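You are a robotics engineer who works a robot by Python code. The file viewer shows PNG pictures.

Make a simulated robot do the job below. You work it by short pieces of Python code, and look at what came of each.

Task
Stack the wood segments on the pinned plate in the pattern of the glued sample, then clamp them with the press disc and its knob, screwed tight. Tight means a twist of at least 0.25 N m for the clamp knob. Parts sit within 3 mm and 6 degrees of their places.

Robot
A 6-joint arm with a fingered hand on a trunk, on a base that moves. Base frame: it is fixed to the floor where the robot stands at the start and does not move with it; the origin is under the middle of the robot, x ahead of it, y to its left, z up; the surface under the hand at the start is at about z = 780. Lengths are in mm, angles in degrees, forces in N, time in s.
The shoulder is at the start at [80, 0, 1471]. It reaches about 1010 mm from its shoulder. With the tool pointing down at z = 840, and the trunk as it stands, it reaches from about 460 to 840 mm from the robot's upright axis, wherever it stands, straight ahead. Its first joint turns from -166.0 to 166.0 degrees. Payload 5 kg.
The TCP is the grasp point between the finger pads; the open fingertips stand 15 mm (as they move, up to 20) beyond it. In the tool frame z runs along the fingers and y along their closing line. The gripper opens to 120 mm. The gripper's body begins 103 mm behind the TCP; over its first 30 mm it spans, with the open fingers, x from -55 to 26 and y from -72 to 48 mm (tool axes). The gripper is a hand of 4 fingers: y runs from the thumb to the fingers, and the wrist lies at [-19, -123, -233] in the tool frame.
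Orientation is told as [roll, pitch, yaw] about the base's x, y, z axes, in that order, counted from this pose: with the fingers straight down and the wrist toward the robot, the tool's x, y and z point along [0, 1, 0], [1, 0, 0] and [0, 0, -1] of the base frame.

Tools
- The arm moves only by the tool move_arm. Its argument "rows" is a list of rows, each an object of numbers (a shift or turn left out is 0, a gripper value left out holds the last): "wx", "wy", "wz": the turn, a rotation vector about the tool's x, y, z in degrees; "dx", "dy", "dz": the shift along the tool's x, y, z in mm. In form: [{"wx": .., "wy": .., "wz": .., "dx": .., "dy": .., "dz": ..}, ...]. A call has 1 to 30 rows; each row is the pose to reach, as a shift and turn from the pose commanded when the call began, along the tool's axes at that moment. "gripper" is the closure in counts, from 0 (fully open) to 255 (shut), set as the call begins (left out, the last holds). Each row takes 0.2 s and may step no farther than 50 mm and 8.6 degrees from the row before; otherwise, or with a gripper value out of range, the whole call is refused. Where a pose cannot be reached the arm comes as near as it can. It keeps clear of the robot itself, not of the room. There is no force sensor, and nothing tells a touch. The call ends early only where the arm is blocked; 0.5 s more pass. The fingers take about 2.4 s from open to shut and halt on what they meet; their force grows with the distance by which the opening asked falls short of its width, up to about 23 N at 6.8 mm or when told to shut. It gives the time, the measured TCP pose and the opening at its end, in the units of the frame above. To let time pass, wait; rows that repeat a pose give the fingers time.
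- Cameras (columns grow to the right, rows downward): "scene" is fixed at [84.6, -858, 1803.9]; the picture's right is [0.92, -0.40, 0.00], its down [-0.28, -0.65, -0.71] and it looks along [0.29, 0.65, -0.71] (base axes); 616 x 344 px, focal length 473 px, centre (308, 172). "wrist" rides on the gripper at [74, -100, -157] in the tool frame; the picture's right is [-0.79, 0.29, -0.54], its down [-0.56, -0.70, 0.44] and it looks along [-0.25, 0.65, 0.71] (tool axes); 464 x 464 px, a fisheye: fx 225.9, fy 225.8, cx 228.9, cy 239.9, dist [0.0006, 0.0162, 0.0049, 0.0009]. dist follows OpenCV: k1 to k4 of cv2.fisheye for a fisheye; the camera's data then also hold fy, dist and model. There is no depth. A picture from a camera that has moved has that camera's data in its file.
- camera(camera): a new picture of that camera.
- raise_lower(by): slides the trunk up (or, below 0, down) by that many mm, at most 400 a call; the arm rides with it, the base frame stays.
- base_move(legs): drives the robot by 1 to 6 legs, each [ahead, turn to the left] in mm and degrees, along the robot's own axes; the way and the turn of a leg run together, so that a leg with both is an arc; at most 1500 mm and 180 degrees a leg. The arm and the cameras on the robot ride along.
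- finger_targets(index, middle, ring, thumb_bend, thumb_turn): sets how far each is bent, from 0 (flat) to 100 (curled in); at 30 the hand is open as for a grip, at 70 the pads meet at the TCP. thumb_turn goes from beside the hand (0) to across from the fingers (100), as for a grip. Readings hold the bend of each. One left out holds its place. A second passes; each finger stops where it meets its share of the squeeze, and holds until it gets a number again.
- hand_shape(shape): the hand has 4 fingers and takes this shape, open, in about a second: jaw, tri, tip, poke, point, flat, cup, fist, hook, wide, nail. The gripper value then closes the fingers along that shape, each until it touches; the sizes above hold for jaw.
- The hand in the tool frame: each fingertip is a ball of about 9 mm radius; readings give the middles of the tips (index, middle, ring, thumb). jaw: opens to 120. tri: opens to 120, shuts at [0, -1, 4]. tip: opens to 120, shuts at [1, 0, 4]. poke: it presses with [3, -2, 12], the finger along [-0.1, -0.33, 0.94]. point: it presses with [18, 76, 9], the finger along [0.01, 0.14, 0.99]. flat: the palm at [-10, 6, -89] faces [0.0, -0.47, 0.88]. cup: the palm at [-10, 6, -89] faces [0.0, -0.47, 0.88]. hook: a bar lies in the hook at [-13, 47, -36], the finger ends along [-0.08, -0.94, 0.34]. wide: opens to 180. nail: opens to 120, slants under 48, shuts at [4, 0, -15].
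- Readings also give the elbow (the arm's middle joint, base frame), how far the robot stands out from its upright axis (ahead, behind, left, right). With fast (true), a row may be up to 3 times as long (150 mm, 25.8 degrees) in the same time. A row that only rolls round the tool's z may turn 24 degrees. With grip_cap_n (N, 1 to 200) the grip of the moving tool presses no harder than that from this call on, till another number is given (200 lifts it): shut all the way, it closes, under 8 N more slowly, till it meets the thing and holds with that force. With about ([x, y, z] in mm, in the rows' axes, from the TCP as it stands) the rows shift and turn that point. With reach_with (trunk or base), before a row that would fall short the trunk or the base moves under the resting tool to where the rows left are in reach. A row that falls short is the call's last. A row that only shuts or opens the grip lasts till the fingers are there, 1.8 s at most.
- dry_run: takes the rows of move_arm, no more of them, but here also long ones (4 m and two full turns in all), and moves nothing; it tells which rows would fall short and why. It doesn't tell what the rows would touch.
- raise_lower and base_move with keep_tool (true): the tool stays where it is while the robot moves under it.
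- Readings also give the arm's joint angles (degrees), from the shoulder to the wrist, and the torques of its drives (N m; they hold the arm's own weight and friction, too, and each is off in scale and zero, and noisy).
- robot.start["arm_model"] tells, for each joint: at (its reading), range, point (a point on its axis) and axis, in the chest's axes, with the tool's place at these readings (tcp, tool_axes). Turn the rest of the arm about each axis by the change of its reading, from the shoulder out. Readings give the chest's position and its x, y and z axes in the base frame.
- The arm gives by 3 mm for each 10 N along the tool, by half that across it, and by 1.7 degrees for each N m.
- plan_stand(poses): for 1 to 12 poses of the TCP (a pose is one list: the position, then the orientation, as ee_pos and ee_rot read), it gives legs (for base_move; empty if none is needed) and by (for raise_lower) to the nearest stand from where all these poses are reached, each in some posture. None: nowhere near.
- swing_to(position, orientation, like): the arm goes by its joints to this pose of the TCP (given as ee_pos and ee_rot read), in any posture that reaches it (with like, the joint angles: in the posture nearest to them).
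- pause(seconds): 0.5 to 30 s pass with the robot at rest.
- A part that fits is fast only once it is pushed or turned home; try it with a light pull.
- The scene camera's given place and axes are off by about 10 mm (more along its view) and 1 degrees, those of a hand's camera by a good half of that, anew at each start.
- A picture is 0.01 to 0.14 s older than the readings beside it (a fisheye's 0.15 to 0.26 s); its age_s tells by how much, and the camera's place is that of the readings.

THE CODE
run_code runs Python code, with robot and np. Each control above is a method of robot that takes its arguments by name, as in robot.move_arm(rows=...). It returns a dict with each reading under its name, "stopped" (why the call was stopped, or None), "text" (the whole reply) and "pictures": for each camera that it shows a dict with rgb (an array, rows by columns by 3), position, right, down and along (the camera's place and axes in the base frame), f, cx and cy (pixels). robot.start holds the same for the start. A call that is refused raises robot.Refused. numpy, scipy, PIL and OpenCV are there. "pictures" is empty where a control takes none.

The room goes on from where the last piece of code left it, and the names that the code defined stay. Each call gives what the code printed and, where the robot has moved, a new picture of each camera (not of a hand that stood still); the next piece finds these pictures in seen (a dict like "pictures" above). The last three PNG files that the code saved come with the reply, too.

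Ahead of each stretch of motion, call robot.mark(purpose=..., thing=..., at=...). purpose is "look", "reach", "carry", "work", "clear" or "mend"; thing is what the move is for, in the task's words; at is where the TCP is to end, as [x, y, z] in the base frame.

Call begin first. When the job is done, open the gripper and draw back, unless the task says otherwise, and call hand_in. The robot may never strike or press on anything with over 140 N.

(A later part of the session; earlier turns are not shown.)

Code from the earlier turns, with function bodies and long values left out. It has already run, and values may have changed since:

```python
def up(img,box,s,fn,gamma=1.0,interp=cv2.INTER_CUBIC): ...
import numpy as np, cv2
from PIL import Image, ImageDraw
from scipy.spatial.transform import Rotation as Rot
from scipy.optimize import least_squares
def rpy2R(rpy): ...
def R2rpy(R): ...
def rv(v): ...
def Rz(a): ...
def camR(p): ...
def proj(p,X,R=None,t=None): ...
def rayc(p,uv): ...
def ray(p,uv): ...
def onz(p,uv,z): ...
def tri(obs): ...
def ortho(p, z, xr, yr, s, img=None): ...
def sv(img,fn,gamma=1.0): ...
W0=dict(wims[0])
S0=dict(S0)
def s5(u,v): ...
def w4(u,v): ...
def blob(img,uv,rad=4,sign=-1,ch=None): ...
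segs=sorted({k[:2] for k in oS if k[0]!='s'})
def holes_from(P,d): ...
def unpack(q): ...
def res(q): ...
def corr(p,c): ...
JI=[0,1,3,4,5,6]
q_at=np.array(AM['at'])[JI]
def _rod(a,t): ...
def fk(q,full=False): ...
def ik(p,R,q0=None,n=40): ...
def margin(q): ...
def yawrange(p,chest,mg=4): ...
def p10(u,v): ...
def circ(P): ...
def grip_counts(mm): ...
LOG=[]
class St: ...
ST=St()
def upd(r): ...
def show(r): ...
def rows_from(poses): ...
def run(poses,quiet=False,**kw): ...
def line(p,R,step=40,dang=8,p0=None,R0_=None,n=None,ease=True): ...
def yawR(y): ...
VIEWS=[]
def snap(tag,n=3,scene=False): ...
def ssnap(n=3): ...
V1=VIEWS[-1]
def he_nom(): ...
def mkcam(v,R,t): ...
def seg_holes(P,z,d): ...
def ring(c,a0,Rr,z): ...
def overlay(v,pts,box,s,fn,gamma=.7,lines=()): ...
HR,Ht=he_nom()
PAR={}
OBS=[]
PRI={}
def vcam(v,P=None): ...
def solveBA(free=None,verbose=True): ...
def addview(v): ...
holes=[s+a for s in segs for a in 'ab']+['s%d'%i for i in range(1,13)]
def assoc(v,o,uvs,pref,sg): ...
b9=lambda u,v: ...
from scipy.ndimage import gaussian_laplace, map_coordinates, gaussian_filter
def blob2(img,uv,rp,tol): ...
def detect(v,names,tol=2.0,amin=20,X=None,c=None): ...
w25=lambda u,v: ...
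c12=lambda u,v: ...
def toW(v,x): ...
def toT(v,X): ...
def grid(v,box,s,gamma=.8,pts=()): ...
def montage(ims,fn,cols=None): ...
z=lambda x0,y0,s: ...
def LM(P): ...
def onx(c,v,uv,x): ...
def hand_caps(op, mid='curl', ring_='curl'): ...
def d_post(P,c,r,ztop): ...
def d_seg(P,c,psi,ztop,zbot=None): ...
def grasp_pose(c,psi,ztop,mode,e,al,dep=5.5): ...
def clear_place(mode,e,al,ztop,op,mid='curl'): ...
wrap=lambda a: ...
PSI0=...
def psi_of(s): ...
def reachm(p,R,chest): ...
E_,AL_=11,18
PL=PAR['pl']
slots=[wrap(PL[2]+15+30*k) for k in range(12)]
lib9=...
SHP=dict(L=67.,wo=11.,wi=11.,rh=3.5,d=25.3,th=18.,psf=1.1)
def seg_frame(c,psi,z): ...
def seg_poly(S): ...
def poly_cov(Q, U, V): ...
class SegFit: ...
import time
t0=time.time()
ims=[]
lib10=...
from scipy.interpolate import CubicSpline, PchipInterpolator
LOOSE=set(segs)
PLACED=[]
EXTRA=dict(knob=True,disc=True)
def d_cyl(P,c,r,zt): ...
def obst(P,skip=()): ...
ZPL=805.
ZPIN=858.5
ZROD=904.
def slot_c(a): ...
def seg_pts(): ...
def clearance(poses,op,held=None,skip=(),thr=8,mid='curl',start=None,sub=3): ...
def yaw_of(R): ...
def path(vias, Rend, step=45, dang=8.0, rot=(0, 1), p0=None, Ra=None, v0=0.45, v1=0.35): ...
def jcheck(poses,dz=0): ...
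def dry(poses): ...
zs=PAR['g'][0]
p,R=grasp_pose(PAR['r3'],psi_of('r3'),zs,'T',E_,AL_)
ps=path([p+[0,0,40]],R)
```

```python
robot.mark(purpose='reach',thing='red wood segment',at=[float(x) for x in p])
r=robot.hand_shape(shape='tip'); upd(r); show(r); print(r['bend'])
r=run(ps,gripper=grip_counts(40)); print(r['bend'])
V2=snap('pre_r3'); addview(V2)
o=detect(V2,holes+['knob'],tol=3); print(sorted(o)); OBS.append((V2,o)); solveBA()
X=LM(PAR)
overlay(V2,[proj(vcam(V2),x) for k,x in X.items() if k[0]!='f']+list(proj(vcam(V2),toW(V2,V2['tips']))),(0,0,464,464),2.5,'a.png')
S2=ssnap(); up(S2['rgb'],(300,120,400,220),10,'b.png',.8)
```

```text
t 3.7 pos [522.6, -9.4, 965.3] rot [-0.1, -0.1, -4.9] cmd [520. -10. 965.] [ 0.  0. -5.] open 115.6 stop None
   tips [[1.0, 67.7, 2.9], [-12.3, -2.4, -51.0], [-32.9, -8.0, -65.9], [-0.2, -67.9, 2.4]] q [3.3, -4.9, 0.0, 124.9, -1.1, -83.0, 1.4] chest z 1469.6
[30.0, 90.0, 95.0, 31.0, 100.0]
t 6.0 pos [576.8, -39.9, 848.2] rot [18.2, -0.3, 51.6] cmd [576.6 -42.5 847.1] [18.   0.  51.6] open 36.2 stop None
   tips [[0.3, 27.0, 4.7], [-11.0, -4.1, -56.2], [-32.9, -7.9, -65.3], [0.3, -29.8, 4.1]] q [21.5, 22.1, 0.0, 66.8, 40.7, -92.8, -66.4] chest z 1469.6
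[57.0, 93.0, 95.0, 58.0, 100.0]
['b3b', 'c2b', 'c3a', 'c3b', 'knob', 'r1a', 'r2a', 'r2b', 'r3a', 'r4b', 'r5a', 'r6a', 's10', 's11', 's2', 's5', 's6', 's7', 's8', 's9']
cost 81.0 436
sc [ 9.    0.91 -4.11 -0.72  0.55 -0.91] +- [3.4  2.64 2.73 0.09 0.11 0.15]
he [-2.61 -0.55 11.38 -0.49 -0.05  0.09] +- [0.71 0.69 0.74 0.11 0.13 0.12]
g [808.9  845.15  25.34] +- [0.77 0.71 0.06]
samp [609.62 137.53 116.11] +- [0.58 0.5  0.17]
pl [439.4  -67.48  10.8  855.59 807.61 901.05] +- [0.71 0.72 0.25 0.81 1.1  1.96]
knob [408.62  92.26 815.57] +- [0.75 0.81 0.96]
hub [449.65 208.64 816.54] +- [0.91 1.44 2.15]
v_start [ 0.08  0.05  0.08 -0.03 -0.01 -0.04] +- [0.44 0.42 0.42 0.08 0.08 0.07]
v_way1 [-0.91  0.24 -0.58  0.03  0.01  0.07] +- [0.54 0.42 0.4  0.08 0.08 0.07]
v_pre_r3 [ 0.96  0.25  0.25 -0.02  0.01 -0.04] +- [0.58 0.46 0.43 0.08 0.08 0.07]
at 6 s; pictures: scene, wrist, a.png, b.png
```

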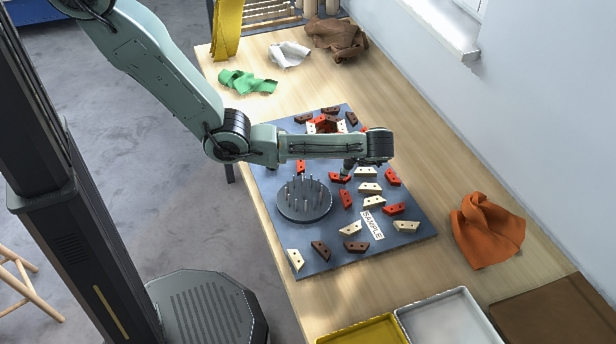

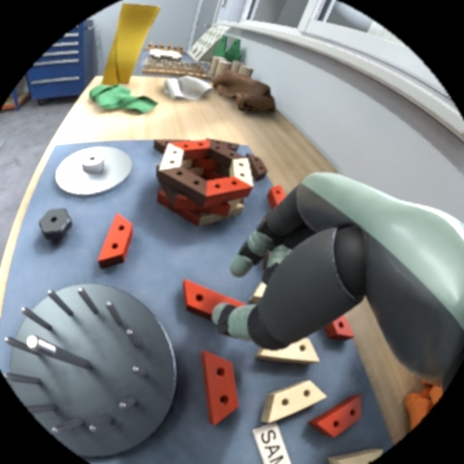

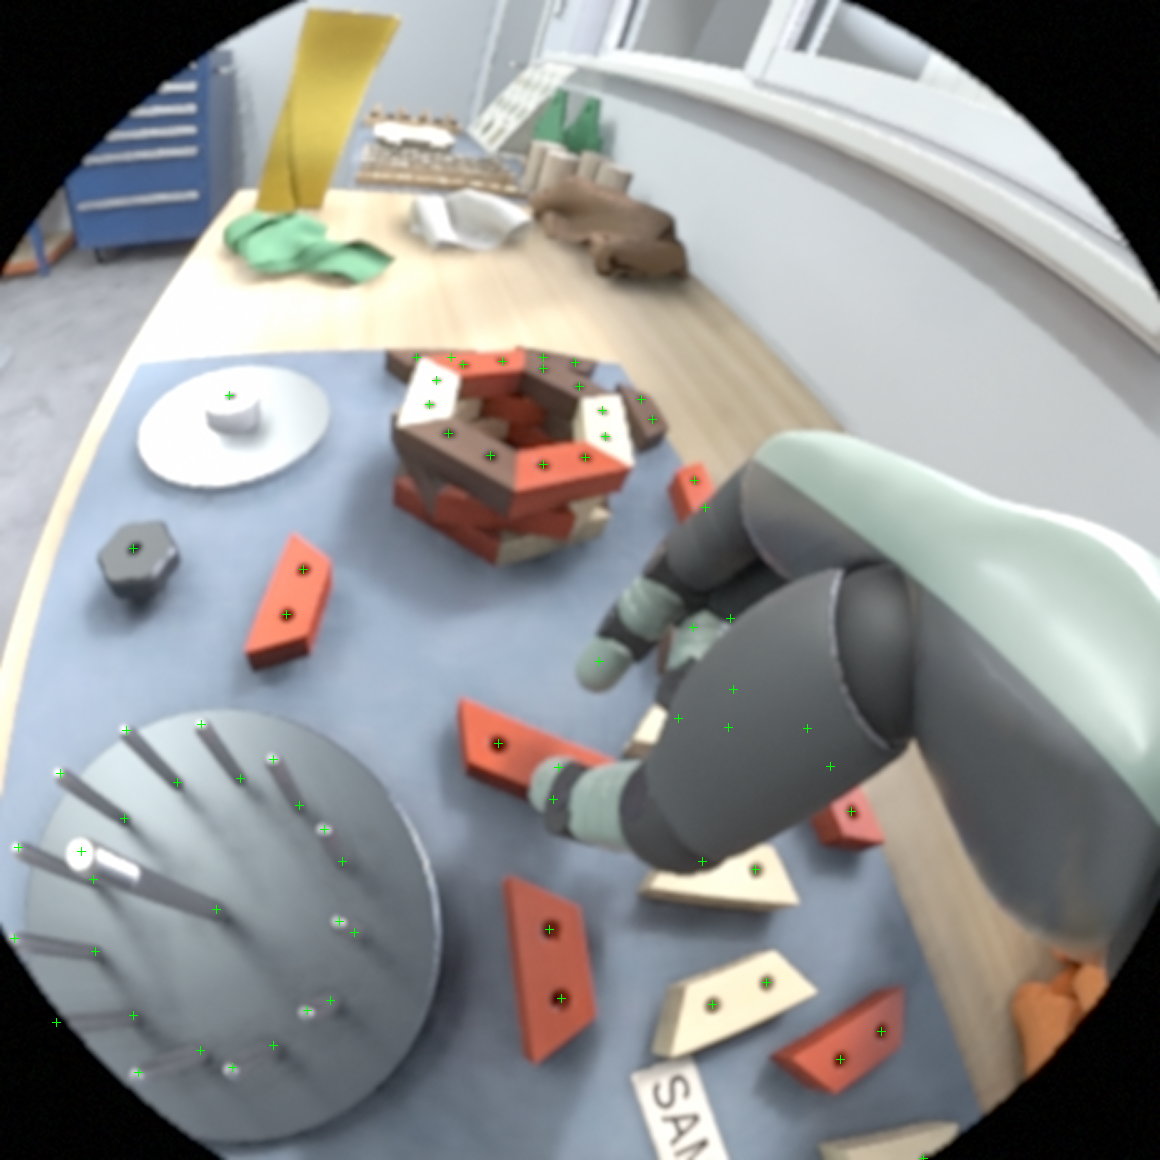

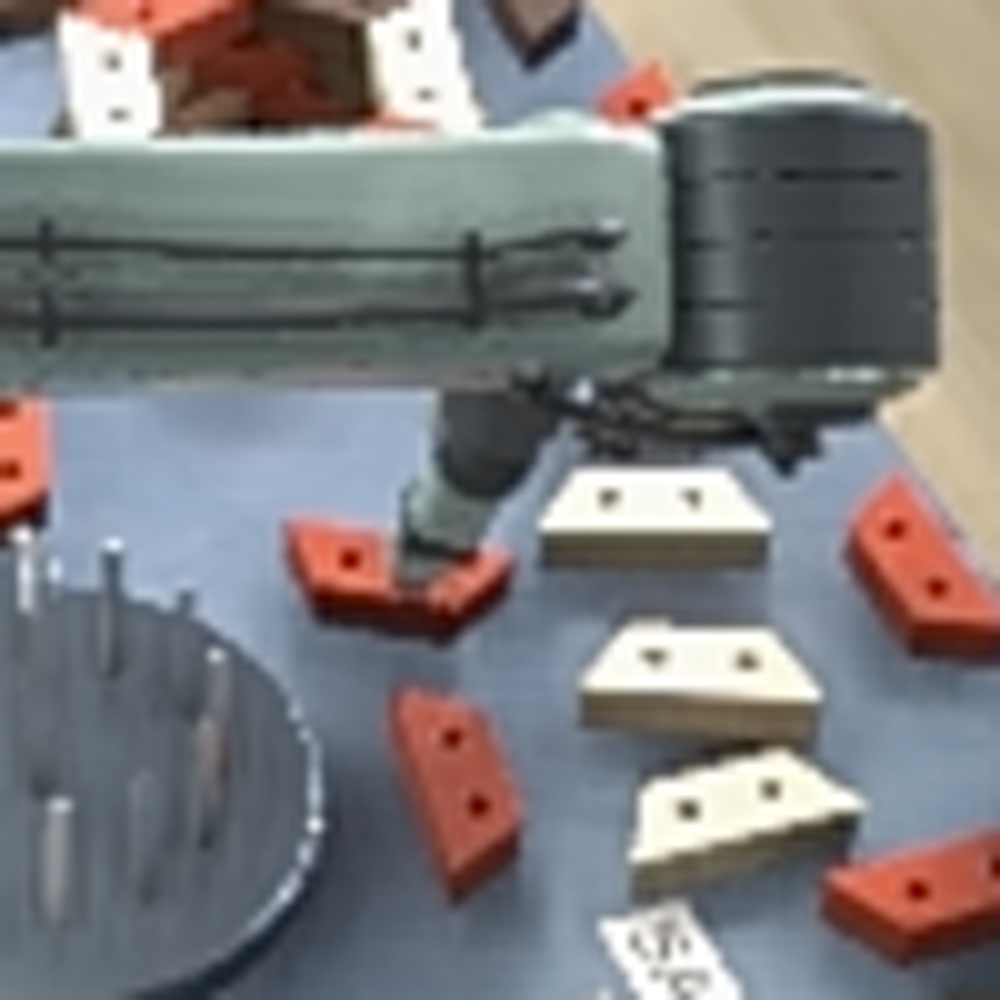

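```python
X=LM(PAR); c=vcam(V2)
overlay(V2,[],(0,275,150,440),7,'a.png',.8)
overlay(V2,[proj(c,x) for k,x in X.items() if k[0]=='p' or k[:3]=='rod'],(0,275,150,440),7,'b.png',.8)
print({k:(proj(c,X[k])-o[k][0]).round(2).tolist() for k in o})
```

```text
{'b3b': [0.09, 0.05], 'c2b': [0.04, -0.14], 'c3a': [0.05, -0.02], 'c3b': [0.03, -0.09], 'r1a': [0.08, 0.16], 'r2a': [-0.08, 0.08], 'r2b': [-0.1, -0.0], 'r3a': [-0.06, -0.32], 'r4b': [-0.05, -0.01], 'r5a': [-0.02, 0.09], 'r6a': [-0.05, -0.03], 's2': [0.19, 0.27], 's5': [-0.1, -0.14], 's6': [0.24, -0.07], 's7': [0.15, 0.03], 's8': [0.02, -0.0], 's9': [0.07, -0.01], 's10': [-0.05, 0.0], 's11': [-0.08, 0.05], 'knob': [-0.13, 0.04]}
at 6 s; pictures: a.png, b.png
```

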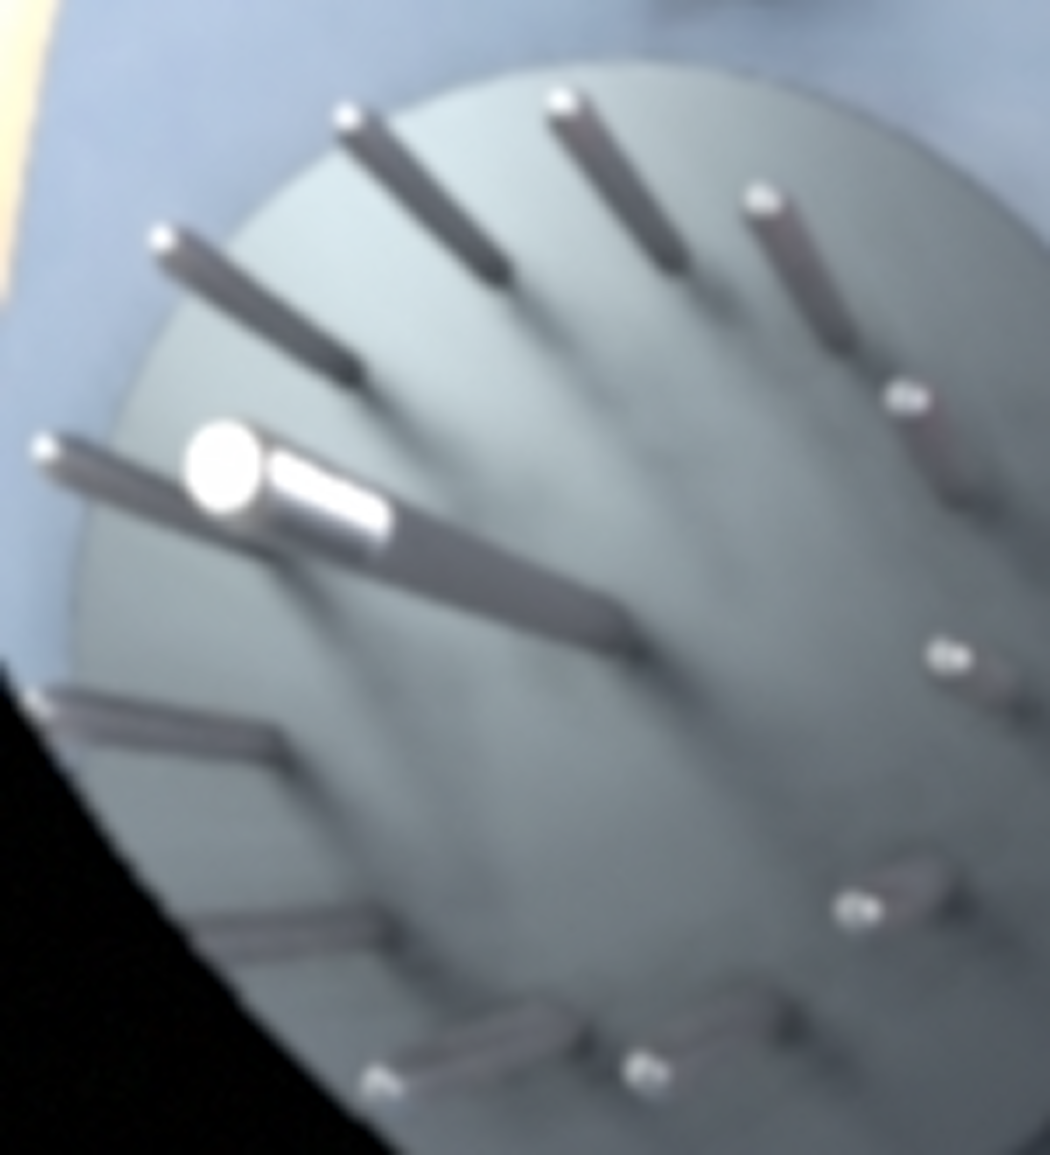

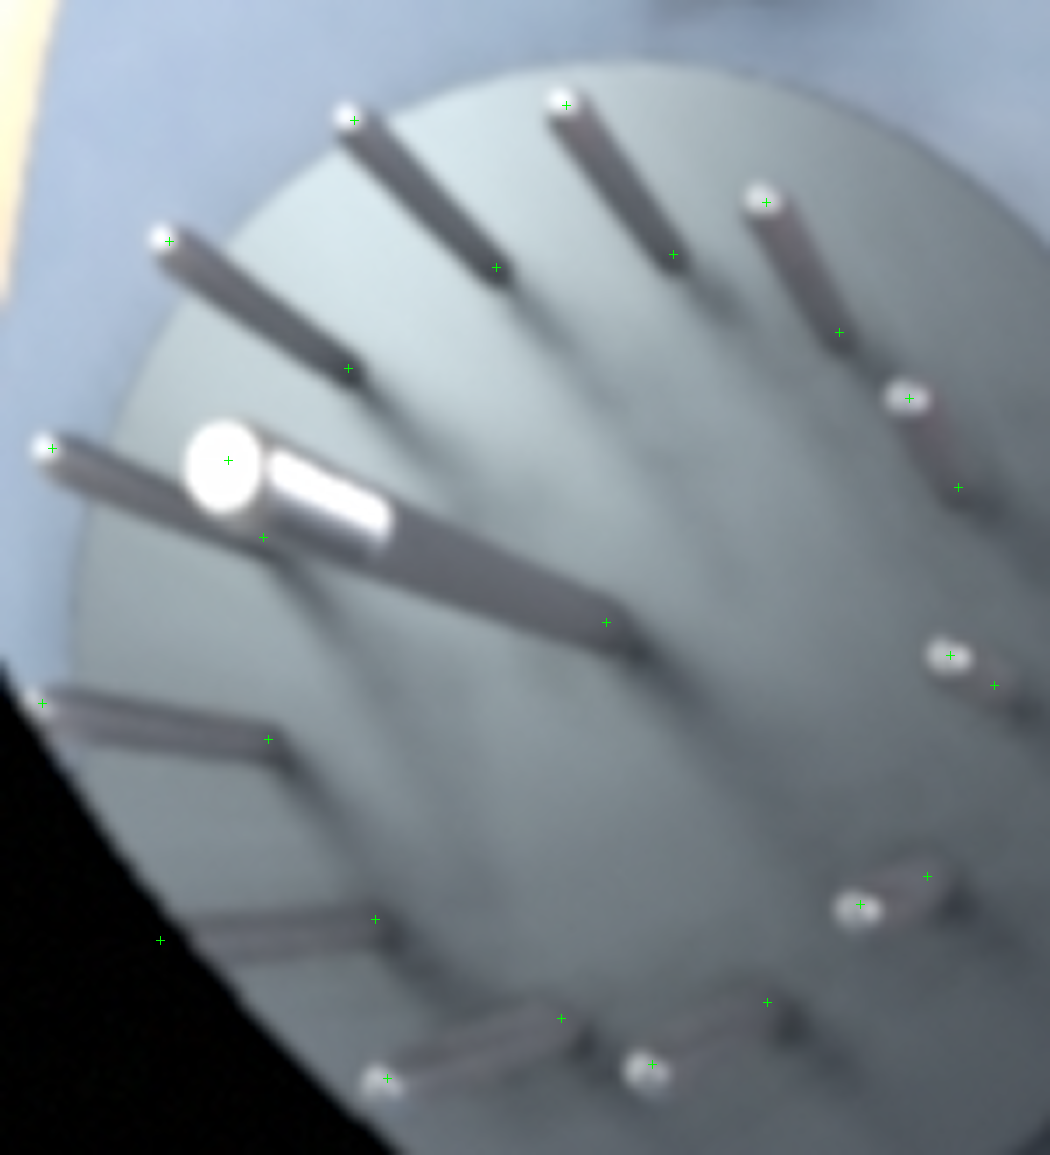

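```python
lib11=r'''
def detect_pins(v,tol=2.0,names=None,c=None,amin=25):
    c=vcam(v) if c is None else c; X=LM(PAR); o={}; inv=255-v['rgb'].mean(2,keepdims=True)
    for k in (names or ['pt%d'%i for i in range(12)]):
        uv=proj(c,X[k])
        if not(5<uv[0]<458 and 5<uv[1]<458) or np.hypot(uv[0]-232,uv[1]-232)>256: continue
        rp=2.1*226/np.linalg.norm(X[k]-c['position'])
        u,a,s,e=blob2(inv,uv,rp,tol)
        if np.linalg.norm(u-uv)<tol and a<-amin and .4*rp<s<1.15*rp and e<.13*abs(a): o[k]=(u,.45)
    return o
def hand_mask(v,names,op,held=None,extra=3):
    c=vcam(v); X=LM(PAR); H,rad,nm=hand_caps(op); P=toW(v,H); o=np.array(c['position']); rel=P-o; keep=[]
    if held is not None:
        Q=toW(v,held[0]+seg_pts()@held[1].T); Q2=toW(v,held[0]+(seg_pts()*[1,1,0])@held[1].T); rel=np.r_[rel,Q-o,Q2-o]; rad=np.r_[rad,np.full(2*len(Q),2.)]
    for k in names:
        d=X[k]-o; L=np.linalg.norm(d); d/=L; pr=rel@d; dd=np.sqrt(np.maximum((rel**2).sum(1)-pr**2,0))-rad
        if dd[pr<L].min(initial=99)>extra: keep.append(k)
    return keep
'''
open('lib.py','a').write(lib11); exec(lib11)
op_=detect_pins(V2); print({k:(proj(c,X[k])-op_[k][0]).round(2).tolist() for k in op_}); o.update(op_)
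o['rodt']=(z(0,275,7)(224,467),.4)
op1=detect_pins(V1); print({k:(proj(vcam(V1),X[k])-op1[k][0]).round(2).tolist() for k in op1})
for v_,o_ in OBS:
    for k in list(o_):
        if k[:2]=='pb' or k=='rodb': o_[k]=(o_[k][0],2.0)
o.update(detect(V2,['r5b','r6b','c2a'],tol=2,amin=15))
solveBA()
print(PAR['r3'],psi_of('r3'))
# pin base height along each pin axis in V2
for i in (3,4,5,6):
    zz=np.arange(795,820,1.); P=np.c_[np.tile(LM(PAR)['pt%d'%i][:2],(len(zz),1)),zz]; uv=proj(vcam(V2),P)
    print(i,map_coordinates(V2['rgb'][...,1],[uv[:,1],uv[:,0]],order=1).round())
```

```text
{'pt0': [0.26, 0.34], 'pt5': [1.72, 0.43], 'pt9': [0.91, -0.62], 'pt10': [0.37, -0.59], 'pt11': [0.36, 0.09]}
{'pt0': [-0.17, 0.31], 'pt1': [-0.17, 0.25], 'pt2': [-0.23, 0.04], 'pt3': [-0.19, 0.06], 'pt4': [-0.04, -0.45], 'pt5': [-0.21, -0.56], 'pt7': [-0.76, -0.34], 'pt11': [-0.82, 0.55]}
cost 81.4 448
sc [ 8.65  1.46 -3.65 -0.77  0.52 -0.92] +- [3.34 2.61 2.71 0.09 0.11 0.15]
he [-2.63 -0.48 11.68 -0.49 -0.04  0.08] +- [0.7  0.68 0.73 0.11 0.12 0.12]
g [808.8  844.96  25.34] +- [0.77 0.71 0.06]
samp [609.77 137.41 116.12] +- [0.57 0.5  0.17]
pl [439.42 -67.49  10.77 856.06 808.45 900.73] +- [0.71 0.71 0.21 0.77 1.94 0.84]
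knob [408.83  92.17 815.19] +- [0.76 0.81 0.96]
hub [449.76 208.56 816.27] +- [0.91 1.44 2.14]
v_start [ 0.07  0.08  0.07 -0.   -0.   -0.03] +- [0.44 0.42 0.41 0.08 0.08 0.07]
v_way1 [-0.96  0.25 -0.42  0.04  0.02  0.07] +- [0.55 0.42 0.37 0.08 0.08 0.07]
v_pre_r3 [ 1.06  0.27  0.15 -0.04 -0.03 -0.05] +- [0.59 0.46 0.41 0.08 0.08 0.07]
[565.92648198 -35.10800368 -38.01078553] 51.98921447220124
3 [120. 118. 115. 110. 104.  98.  89.  79.  72.  64.  59.  59.  60.  61.  63.  65.  67.  69.  71.  72.  74.  75.  76.  77.  78.]
4 [125. 122. 118. 113. 108. 100.  91.  80.  68.  62.  56.  56.  57.  58.  61.  63.  66.  68.  70.  72.  74.  76.  77.  78.  79.]
5 [ 88.  86.  85.  84.  84.  83.  83.  82.  82.  83.  84.  84.  86.  88.  91.  94.  98. 103. 108. 112. 114. 115. 116. 118. 119.]
6 [116. 112. 109. 104.  99.  92.  85.  78.  71.  68.  66.  68.  71.  73.  75.  77.  78.  80.  81.  82.  82.  81.  82.  81.  81.]
at 6 s; pictures: none, as the robot has not moved
```

```python
lib12=r'''
GP=np.array([.5,-.7,4.3])
def grasp_pose(c,psi,ztop,mode,e,al,dep=5.5,sh=0):
    Rb=yawR(psi if mode=='T' else psi+180); R=Rb@rv([0,al,0])
    g=np.array([c[0],c[1],ztop-dep])-e*Rb[:,0]+sh*Rb[:,1]
    return g-R@GP,R
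def tool_vis(v):
    c=vcam(v); h=PAR['he']; R=camR(c)@(HR@rv(h[3:])).T
    return np.array(c['position'])-R@(Ht+HR@h[:3]),R
def tocmd(v,p,R):
    pv,Rv=tool_vis(v); return p+(v['cp']-pv),v['cR']@Rv.T@R
def locate(v,op,held=None,skip=(),tol=2.5,verbose=True,full=False):
    if 'v_'+v['tag'] not in PAR: addview(v)
    names=[s+a for s in LOOSE if s not in skip for a in 'ab']+['s%d'%i for i in range(1,13)]+(['knob'] if EXTRA['knob'] else [])
    o=detect(v,hand_mask(v,names,op,held),tol=tol,amin=15)
    o.update(detect_pins(v,tol=tol,names=hand_mask(v,['pt%d'%i for i in range(12)],op,held) or ['pt0']))
    OBS[:]=[x for x in OBS if x[0] is not v]+[(v,o)]
    solveBA(None if full else ['v_'+v['tag']],verbose=False)
    X=LM(PAR); c=vcam(v); e=np.array([proj(c,X[k])-o[k][0] for k in o])
    pv,Rv=tool_vis(v)
    if verbose: print(v['tag'],'n',len(o),'pins',sum(k[0]=='p' for k in o),'med',np.median(np.linalg.norm(e,axis=1)).round(2),'dv',PAR['v_'+v['tag']].round(2),'tool',pv.round(1),R2rpy(Rv).round(1),'vis-read',(pv-v['tp']).round(1))
    return o
'''
open('lib.py','a').write(lib12); exec(lib12)
ZPIN=857.5;ZROD=901.5
HR,Ht=he_nom(); print(Ht)
for v in VIEWS: print(v['tag'],tool_vis(v)[0].round(1),R2rpy(tool_vis(v)[1]).round(2),v['tp'],v['cp'].round(1))
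zs=PAR['g'][0]
p,R=grasp_pose(PAR['r3'],psi_of('r3'),zs,'T',E_,AL_)
r=run(line(*tocmd(V2,p,R),n=3)); print('want',p.round(1),R2rpy(R).round(1))
V3=snap('at_r3'); locate(V3,37)
X=LM(PAR); c=vcam(V3)
overlay(V3,[proj(c,X[k]) for k in('r3a','r3b')]+list(proj(c,toW(V3,V3['tips']))),(170,230,300,360),8,'a.png')
```

```text
[  74.35947875 -100.72706665 -157.73852226]
start [ 712.7   57.  1075.3] [0.01 0.01 0.02] [ 712.2   56.6 1075.4] [ 712.2   56.6 1075.4]
way1 [522.3  -9.7 965.7] [ 0.01 -0.22 -4.85] [522.8  -9.4 965.3] [520. -10. 965.]
pre_r3 [577.  -40.1 847.8] [18.18 -0.22 51.43] [576.8 -39.9 848.2] [576.6 -42.5 847.1]
t 7.0 pos [575.6, -42.8, 809.0] rot [17.8, 0.3, 52.1] cmd [576.1 -44.8 806.5] [17.8  0.2 52.1] open 37.6 stop None
   tips [[-0.1, 28.8, 5.4], [-11.0, -4.1, -56.2], [-32.9, -7.9, -65.3], [0.3, -29.8, 4.1]] q [21.6, 23.9, 0.0, 57.4, 40.2, -87.1, -71.9] chest z 1469.6
want [576.4 -42.4 807.2] [18.  0. 52.]
Traceback (most recent call last):
  File "code23", line 32, in <module>
    V3=snap('at_r3'); locate(V3,37)
                      ~~~~~~^^^^^^^
numpy.exceptions.AxisError: axis 1 is out of bounds for array of dimension 1
at 7 s; pictures: scene, wrist
```

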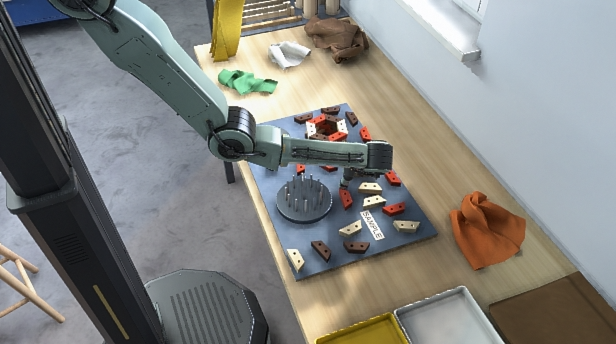

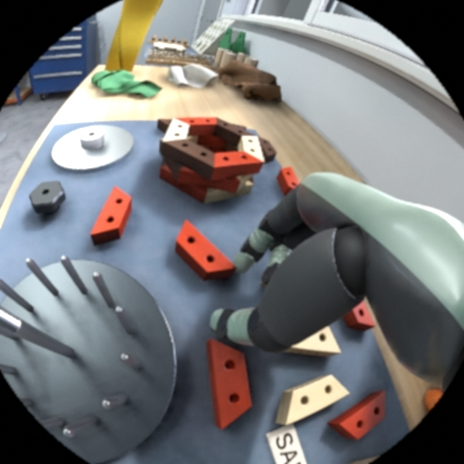

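```python
V3=VIEWS[-1]; print(V3['tag'],V3['raw'],V3['tp'],PAR['v_at_r3'])
X=LM(PAR); c=vcam(V3)
overlay(V3,[proj(c,x) for k,x in X.items() if k[0]!='f']+list(proj(c,toW(V3,V3['tips']))),(0,60,420,464),2.8,'a.png')
print(hand_mask(V3,holes,37)); print(LOG[-1])
up(V3['rgb'],(160,200,300,360),7,'b.png',.8)
```

```text
at_r3 [(array([ 496.6, -109.7,  980.5]), array([ 0.4142,  0.5008, -0.76  ]), 0.202), (array([ 496.6, -109.7,  980.5]), array([ 0.4142,  0.5008, -0.76  ]), 0.202), (array([ 496.6, -109.7,  980.5]), array([ 0.4142,  0.5008, -0.76  ]), 0.202)] [575.6 -42.8 809. ] [0. 0. 0. 0. 0. 0.]
['b1a', 'b1b', 'b2a', 'b2b', 'b3a', 'b3b', 'b5a', 'b5b', 'b6a', 'b6b', 'c3a', 'c3b', 'c4a', 'c4b', 'c5a', 'c5b', 'c6a', 'c6b', 'r1a', 'r2a', 'r2b', 'r3a', 'r3b', 'r5a', 'r5b', 'r6a', 'r6b', 's1', 's2', 's3', 's4', 's5', 's6', 's7', 's8', 's9', 's10', 's11', 's12']
{'stopped': None, 'time_s': 7.0, 'ee_pos': [575.6, -42.8, 809.0], 'ee_rot': [17.8, 0.3, 52.1], 'opening': 37.6, 'shape': 'tip', 'bend': [56.0, 93.0, 95.0, 57.0, 100.0], 'fingertips': [[-0.1, 28.8, 5.4], [-11.0, -4.1, -56.2], [-32.9, -7.9, -65.3], [0.3, -29.8, 4.1]], 'joint angles': [21.6, 23.9, 0.0, 57.4, 40.2, -87.1, -71.9], 'joint torques': [2.77, 18.52, 0.62, 7.34, 1.71, -0.34, -0.27], 'elbow': [269.0, -72.1, 1115.0], "joints allow a turn about the tool's z of": [170.0, -20.0], 'trunk travel left (down, up)': [-750.0, 90.0], 'robot x, y, heading': [-2.3, -0.5, 0.0], 'stands out': [670.0, 296.0, 338.0, 338.0], 'chest position': [0.4, 0.6, 1469.6], 'chest axes': [[1.0, 0.0, 0.0002], [0.0, 1.0, 0.0], [-0.0002, 0.0, 1.0]]}
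at 7 s; pictures: a.png, b.png
```

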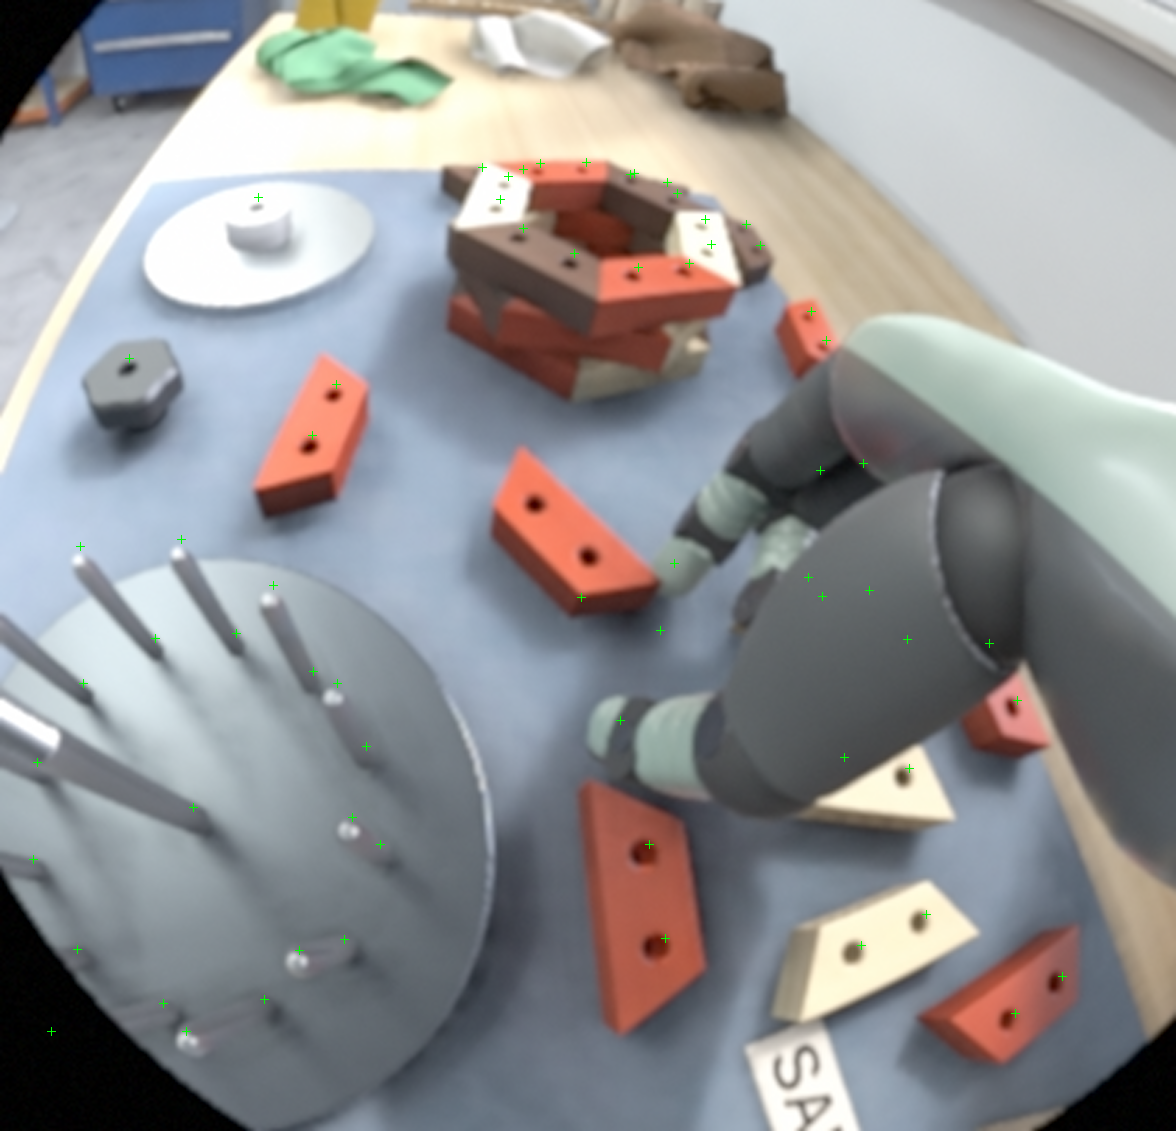

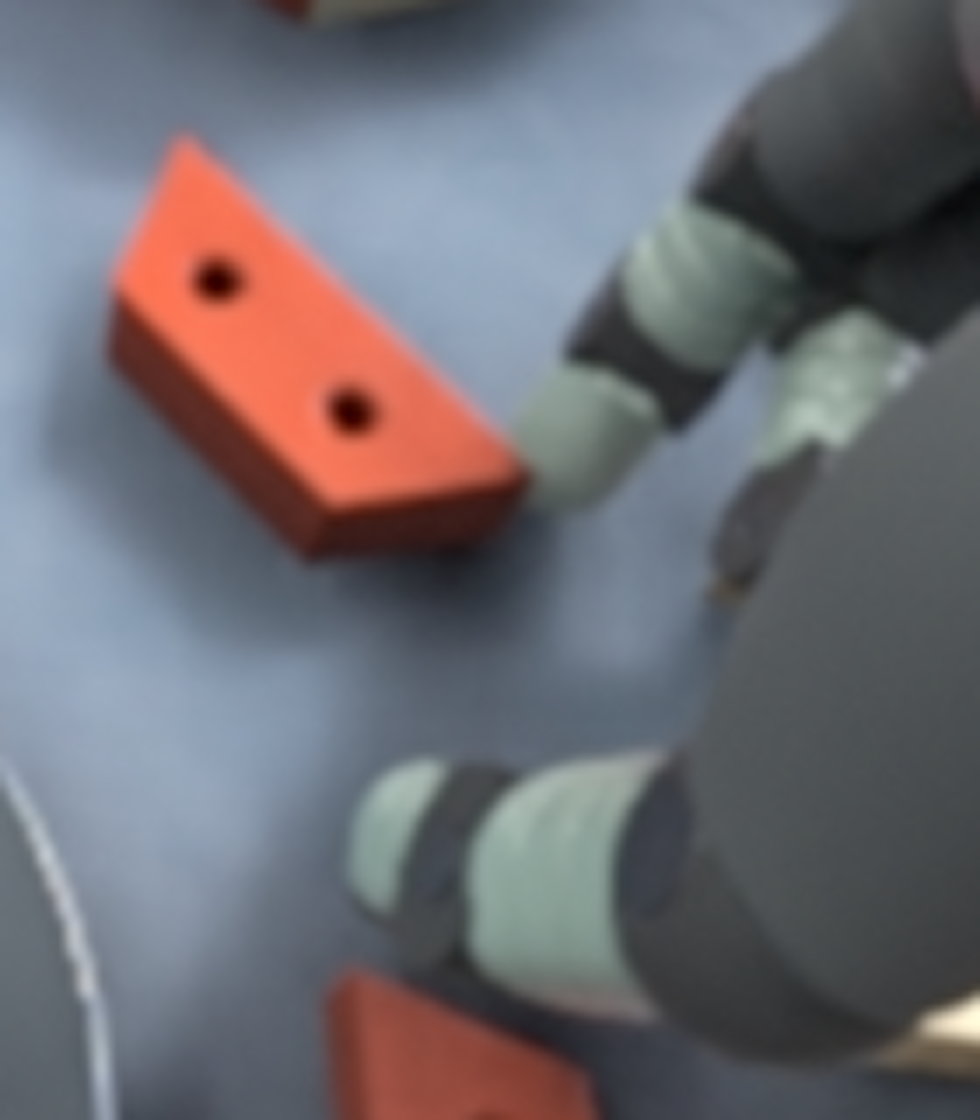

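```python
r=robot.pause(seconds=0.5); upd(r); show(r)
V4=snap('at_r3b'); addview(V4); print(V4['raw'][0])
X=LM(PAR); c=vcam(V4)
overlay(V4,[proj(c,x) for k,x in X.items() if k[0]!='f']+list(proj(c,toW(V4,V4['tips']))),(0,60,420,464),2.8,'a.png')
```

```text
t 7.5 pos [575.6, -42.7, 808.9] rot [17.7, 0.3, 52.1] cmd [576.1 -44.8 806.5] [17.8  0.2 52.1] open 37.6 stop None
   tips [[-0.1, 28.8, 5.4], [-11.0, -4.1, -56.2], [-32.9, -7.9, -65.3], [0.3, -29.8, 4.1]] q [21.6, 23.8, 0.0, 57.6, 40.1, -87.1, -71.9] chest z 1469.6
(array([ 496.4, -109.3,  980.5]), array([ 0.4152,  0.4994, -0.7604]), 0.212)
at 8 s; pictures: scene, wrist, a.png
```

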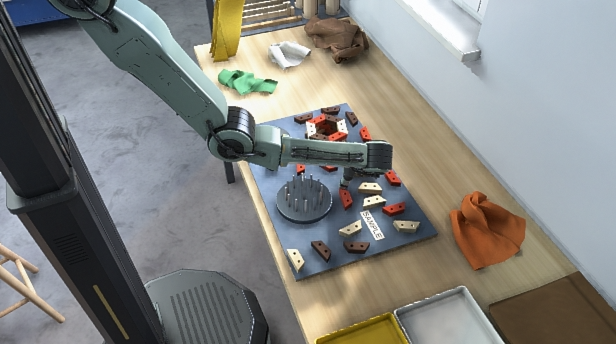

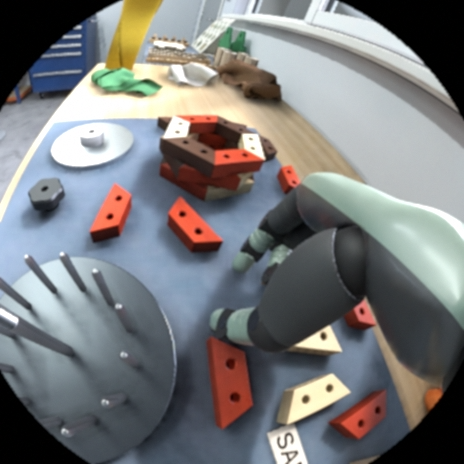

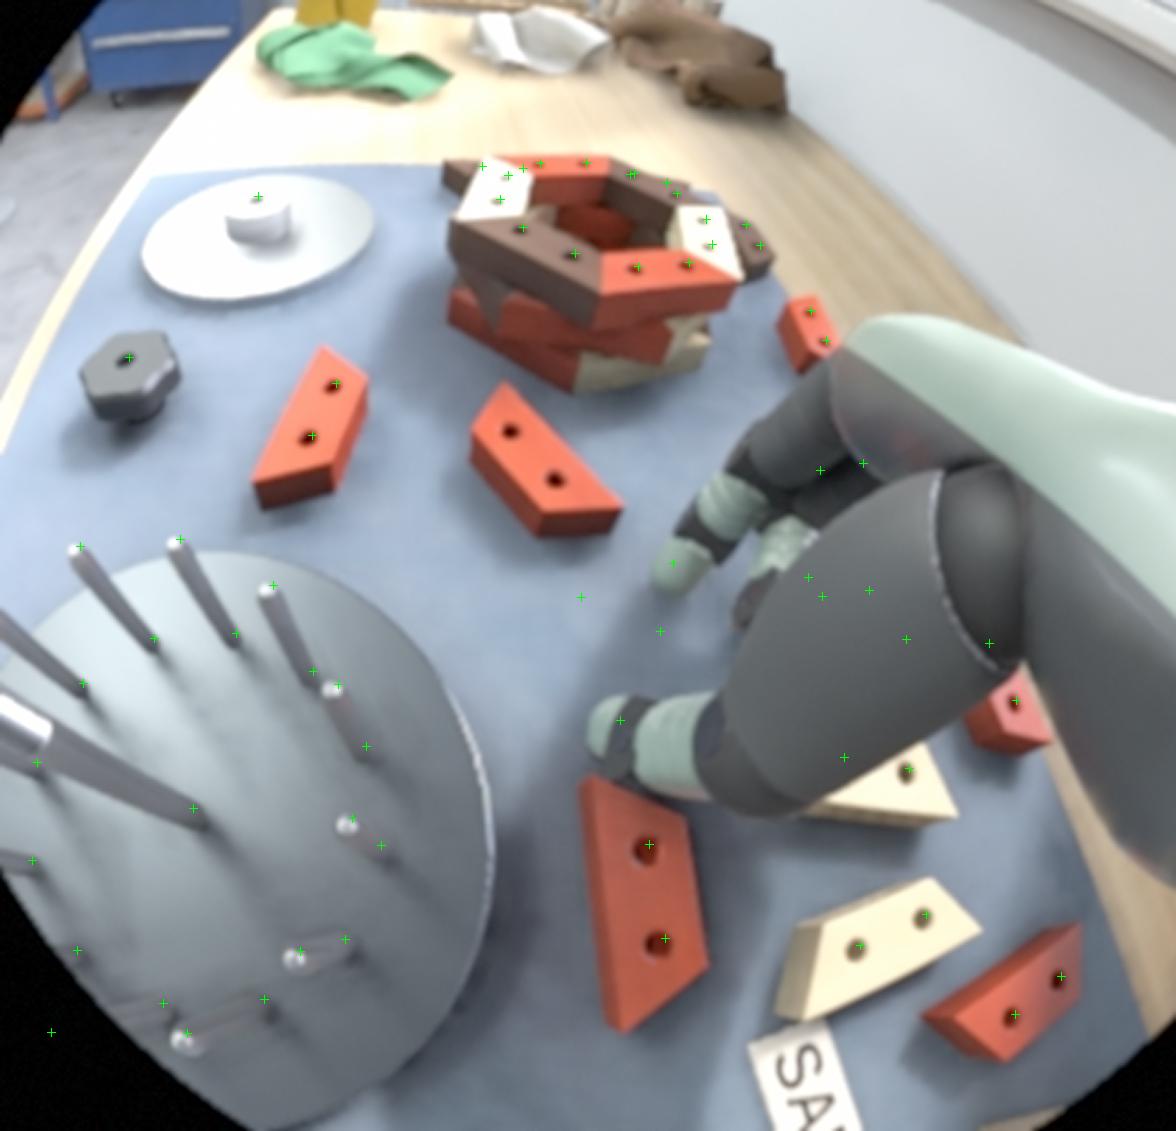

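```python
for t in('way1','pre_r3','at_r3'): PRI['v_'+t]=(np.zeros(6),np.array([3,3,3,.7,.7,.7]))
r3_old=PAR['r3'].copy()
for v in(V4,V3):
    locate(v,37,skip=('r3',),tol=6); locate(v,37,skip=('r3',),tol=2)
solveBA()
zs=PAR['g'][0]
for v in VIEWS: print(v['tag'],tool_vis(v)[0].round(1),R2rpy(tool_vis(v)[1]).round(2),v['tp'],v['cp'].round(1))
t_,R_=seg_frame(PAR['r3'],psi_of('r3'),zs)
for v in(V2,V3,V4):
    pv,Rv=tool_vis(v); print(v['tag'],(((pv+v['tips'][[0,3]]@Rv.T)-t_)@R_).round(1))
z28=z(0,60,2.8)
for v,a,b in((V3,(535,503),(589,556)),(V4,(511,431),(556,480))):
    H=np.array([onz(vcam(v),blob2(v['rgb'],z28(*u),3.5,3)[0],zs) for u in(a,b)]); print(H.round(1),np.linalg.norm(H[0]-H[1]),H.mean(0).round(1),np.degrees(np.arctan2(*(H[1]-H[0])[1::-1])))
```

```text
at_r3b n 10 pins 2 med 0.13 dv [ 1.61  0.42  0.78  0.07 -0.09 -0.05] tool [577.  -43.9 807.8] [17.8  0.2 52.1] vis-read [ 1.4 -1.2 -1.1]
at_r3b n 10 pins 2 med 0.13 dv [ 1.61  0.42  0.78  0.07 -0.09 -0.05] tool [577.  -43.9 807.8] [17.8  0.2 52.1] vis-read [ 1.4 -1.2 -1.1]
at_r3 n 12 pins 2 med 0.19 dv [ 1.83  1.3   3.31  0.15  0.06 -0.07] tool [577.2 -43.1 810.4] [18.1  0.2 52.1] vis-read [ 1.6 -0.3  1.4]
at_r3 n 12 pins 2 med 0.15 dv [ 1.77  1.33  3.29  0.14  0.02 -0.09] tool [577.2 -43.1 810.3] [18.   0.2 52.1] vis-read [ 1.6 -0.3  1.3]
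cost 84.0 504
sc [ 6.31  0.86 -2.1  -0.77  0.54 -1.02] +- [3.56 2.66 2.67 0.09 0.11 0.17]
he [-2.39 -1.09 11.59 -0.48  0.07  0.19] +- [0.77 0.75 0.78 0.12 0.14 0.14]
g [808.17 844.4   25.4 ] +- [0.76 0.71 0.05]
samp [609.94 137.93 116.02] +- [0.64 0.51 0.18]
pl [438.87 -67.08  10.62 855.78 807.92 900.44] +- [0.71 0.77 0.21 0.77 1.95 0.85]
knob [408.49  92.89 814.66] +- [0.78 0.9  0.98]
hub [449.64 209.42 815.81] +- [0.98 1.5  2.16]
v_start [-0.49  0.28 -0.13  0.02  0.07 -0.02] +- [0.55 0.48 0.45 0.09 0.1  0.08]
v_way1 [-1.99  0.74 -1.02  0.08  0.1   0.11] +- [0.64 0.66 0.47 0.12 0.14 0.08]
v_pre_r3 [ 0.16  0.07 -0.57 -0.1   0.   -0.02] +- [0.58 0.47 0.44 0.11 0.13 0.08]
v_at_r3 [ 0.86  1.09  2.46  0.09  0.06 -0.06] +- [0.58 0.48 0.47 0.11 0.15 0.09]
v_at_r3b [ 0.7   0.19 -0.03  0.03 -0.06 -0.02] +- [0.58 0.46 0.44 0.09 0.1  0.08]
start [ 712.2   57.3 1075.1] [0.04 0.08 0.04] [ 712.2   56.6 1075.4] [ 712.2   56.6 1075.4]
way1 [521.2  -9.2 965.1] [ 0.04 -0.13 -4.81] [522.8  -9.4 965.3] [520. -10. 965.]
pre_r3 [576.1 -40.3 847.1] [18.16 -0.15 51.47] [576.8 -39.9 848.2] [576.6 -42.5 847.1]
at_r3 [576.3 -43.3 809.5] [18.03  0.24 52.11] [575.6 -42.8 809. ] [576.1 -44.8 806.5]
at_r3b [576.1 -44.1 807. ] [17.78  0.25 52.13] [575.6 -42.7 808.9] [576.1 -44.8 806.5]
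pre_r3 [[ 29.2 -10.   34.6]
 [-27.6  -9.8  35. ]]
at_r3 [[ 28.7 -11.8  -3.9]
 [-29.9 -12.1  -2.3]]
at_r3b [[ 27.9 -12.2  -6.5]
 [-30.6 -12.5  -4.9]]
[[553.7  12.1 808.2]
 [565.5 -10.4 808.2]] 25.4051075396014 [559.6   0.9 808.2] -62.40716559158318
[[551.8  41.3 808.2]
 [562.   18.2 808.2]] 25.290030431905123 [556.9  29.8 808.2] -66.35793459441592
at 8 s; pictures: none, as the robot has not moved
```

```python
lib13=r'''
def path(vias,Rend,step=45,dang=8.0,rot=(0,1),p0=None,Ra=None,head=(.45,),tail=(.55,.18,.02)):
    p0=ST.cp if p0 is None else p0; Ra=ST.cR if Ra is None else Ra
    W=np.array([p0]+[np.array(v,float) for v in vias]); d=np.r_[0,np.cumsum(np.linalg.norm(np.diff(W,axis=0),axis=1)**.75+1e-3)]
    sp=PchipInterpolator(d/d[-1],W); u=np.linspace(0,1,800); P=sp(u); s=np.r_[0,np.cumsum(np.linalg.norm(np.diff(P,axis=0),axis=1))]
    y0,y1=yaw_of(Ra),yaw_of(Rend); La,Lb=Rz(-y0)@Ra,Rz(-y1)@Rend; wl=Rot.from_matrix(Lb@La.T).as_rotvec()
    k=np.clip((s/s[-1]-rot[0])/(rot[1]-rot[0]),0,1); ang=np.hypot(y1-y0,np.degrees(np.linalg.norm(wl)))
    c=np.r_[0,np.cumsum(np.maximum(np.diff(s)/step,np.diff(k)*ang/dang))]
    m=max(0,int(np.ceil(c[-1]-sum(head)-sum(tail)))); v=np.r_[head,np.ones(m),tail]
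    if m>0: v[len(head):len(head)+m]=(c[-1]-sum(head)-sum(tail))/m
    cs=np.cumsum(v)/v.sum()*c[-1]; out=[]
    for x in cs:
        kk=np.interp(x,c,k); out.append((sp(np.interp(x,c,u)),Rz(y0+(y1-y0)*kk)@Rot.from_rotvec(wl*kk).as_matrix()@La))
    return out
def steps(p,R,fr,lat=None):
    # straight move in given fractions; sideways part and turn done by row 'lat'
    p=np.array(p,float); d=p-ST.cp; w=Rot.from_matrix(R@ST.cR.T).as_rotvec(); s=np.cumsum(fr)/np.sum(fr); out=[]
    for i,k in enumerate(s):
        kl=k if lat is None else min(1,(i+1)/lat)
        out.append((ST.cp+d*[kl,kl,k],Rot.from_rotvec(w*kl).as_matrix()@ST.cR))
    return out
def seg_in_view(v,s,tol=4):
    X=LM(PAR); o=detect(v,[s+'a',s+'b'],tol=tol,amin=15); c=vcam(v)
    return {k:(onz(c,u[0],PAR['g'][0])-X[k]).round(2)[:2] for k,u in o.items()}
'''
open('lib.py','a').write(lib13); exec(lib13)
for v_,o_ in OBS:
    for k in('r3a','r3b'): o_.pop(k,None)
PAR['r3']=np.array([556.9,29.8,-66.36]); PSI0['r3']=24
dict([(v['tag'],o) for v,o in OBS if v is not S0])['at_r3b'].update(detect(V4,['r3a','r3b']))
ZPIN=857;ZROD=901;ZPL=804.5
p,R=grasp_pose(PAR['r3'],psi_of('r3'),zs,'T',E_,AL_)
pc,Rc=tocmd(V4,p+[0,0,24],R)
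ps=path([ST.cp+[0,2,22],(ST.cp+pc)/2*[1,1,0]+[0,0,842],pc],Rc,step=25,rot=(.2,1),head=(.3,.6))
print(len(ps),clearance(ps,46,thr=14,start=(ST.cp,ST.cR),skip=('mat',)),jcheck(ps),clearance([(p,R)],46,thr=14,skip=('mat',)))
```

```text
8 {'r5': (2.5, 'th', 0), 'c1': (13.1, 'ring', 0)} (np.float64(25.0), 1, np.float64(8.6), array([ 16.,   6.,  87.,  37., -74., -38.])) {'r3': (9.8, 'th', 0)}
at 8 s; pictures: none, as the robot has not moved
```

```python
robot.mark(purpose='mend',thing='red wood segment',at=[float(x) for x in p])
ps=path([ST.cp+[2,6,22],(ST.cp+pc)/2*[1,1,0]+[0,0,842],pc],Rc,step=25,rot=(.2,1),head=(.3,.6))
r=run(ps,gripper=grip_counts(46))
V5=snap('pre_r3b'); locate(V5,44,skip=('r3',),full=True); print(seg_in_view(V5,'r3'),PAR['he'].round(2))
X=LM(PAR); c=vcam(V5)
overlay(V5,[proj(c,x) for k,x in X.items() if k[0]!='f']+list(proj(c,toW(V5,V5['tips']))),(0,60,420,464),2.8,'a.png')
```

```text
t 9.5 pos [563.0, 19.4, 831.1] rot [18.0, 0.3, 24.0] cmd [562.6  17.7 830.1] [18.  -0.  23.6] open 44.7 stop None
   tips [[0.0, 31.1, 5.0], [-11.0, -4.1, -56.2], [-32.9, -7.9, -65.3], [-0.1, -32.6, 3.3]] q [15.6, 6.2, 0.0, 86.5, 36.3, -74.5, -37.6] chest z 1469.6
pre_r3b n 20 pins 0 med 0.13 dv [-0.35  0.55 -0.02  0.03  0.05 -0.07] tool [563.   17.9 830.6] [18.1  0.4 23.9] vis-read [-0.  -1.5 -0.5]
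{'r3a': array([0.19, 0.02])} [-2.79 -1.03 11.53 -0.49  0.05  0.18]
at 10 s; pictures: scene, wrist, a.png
```

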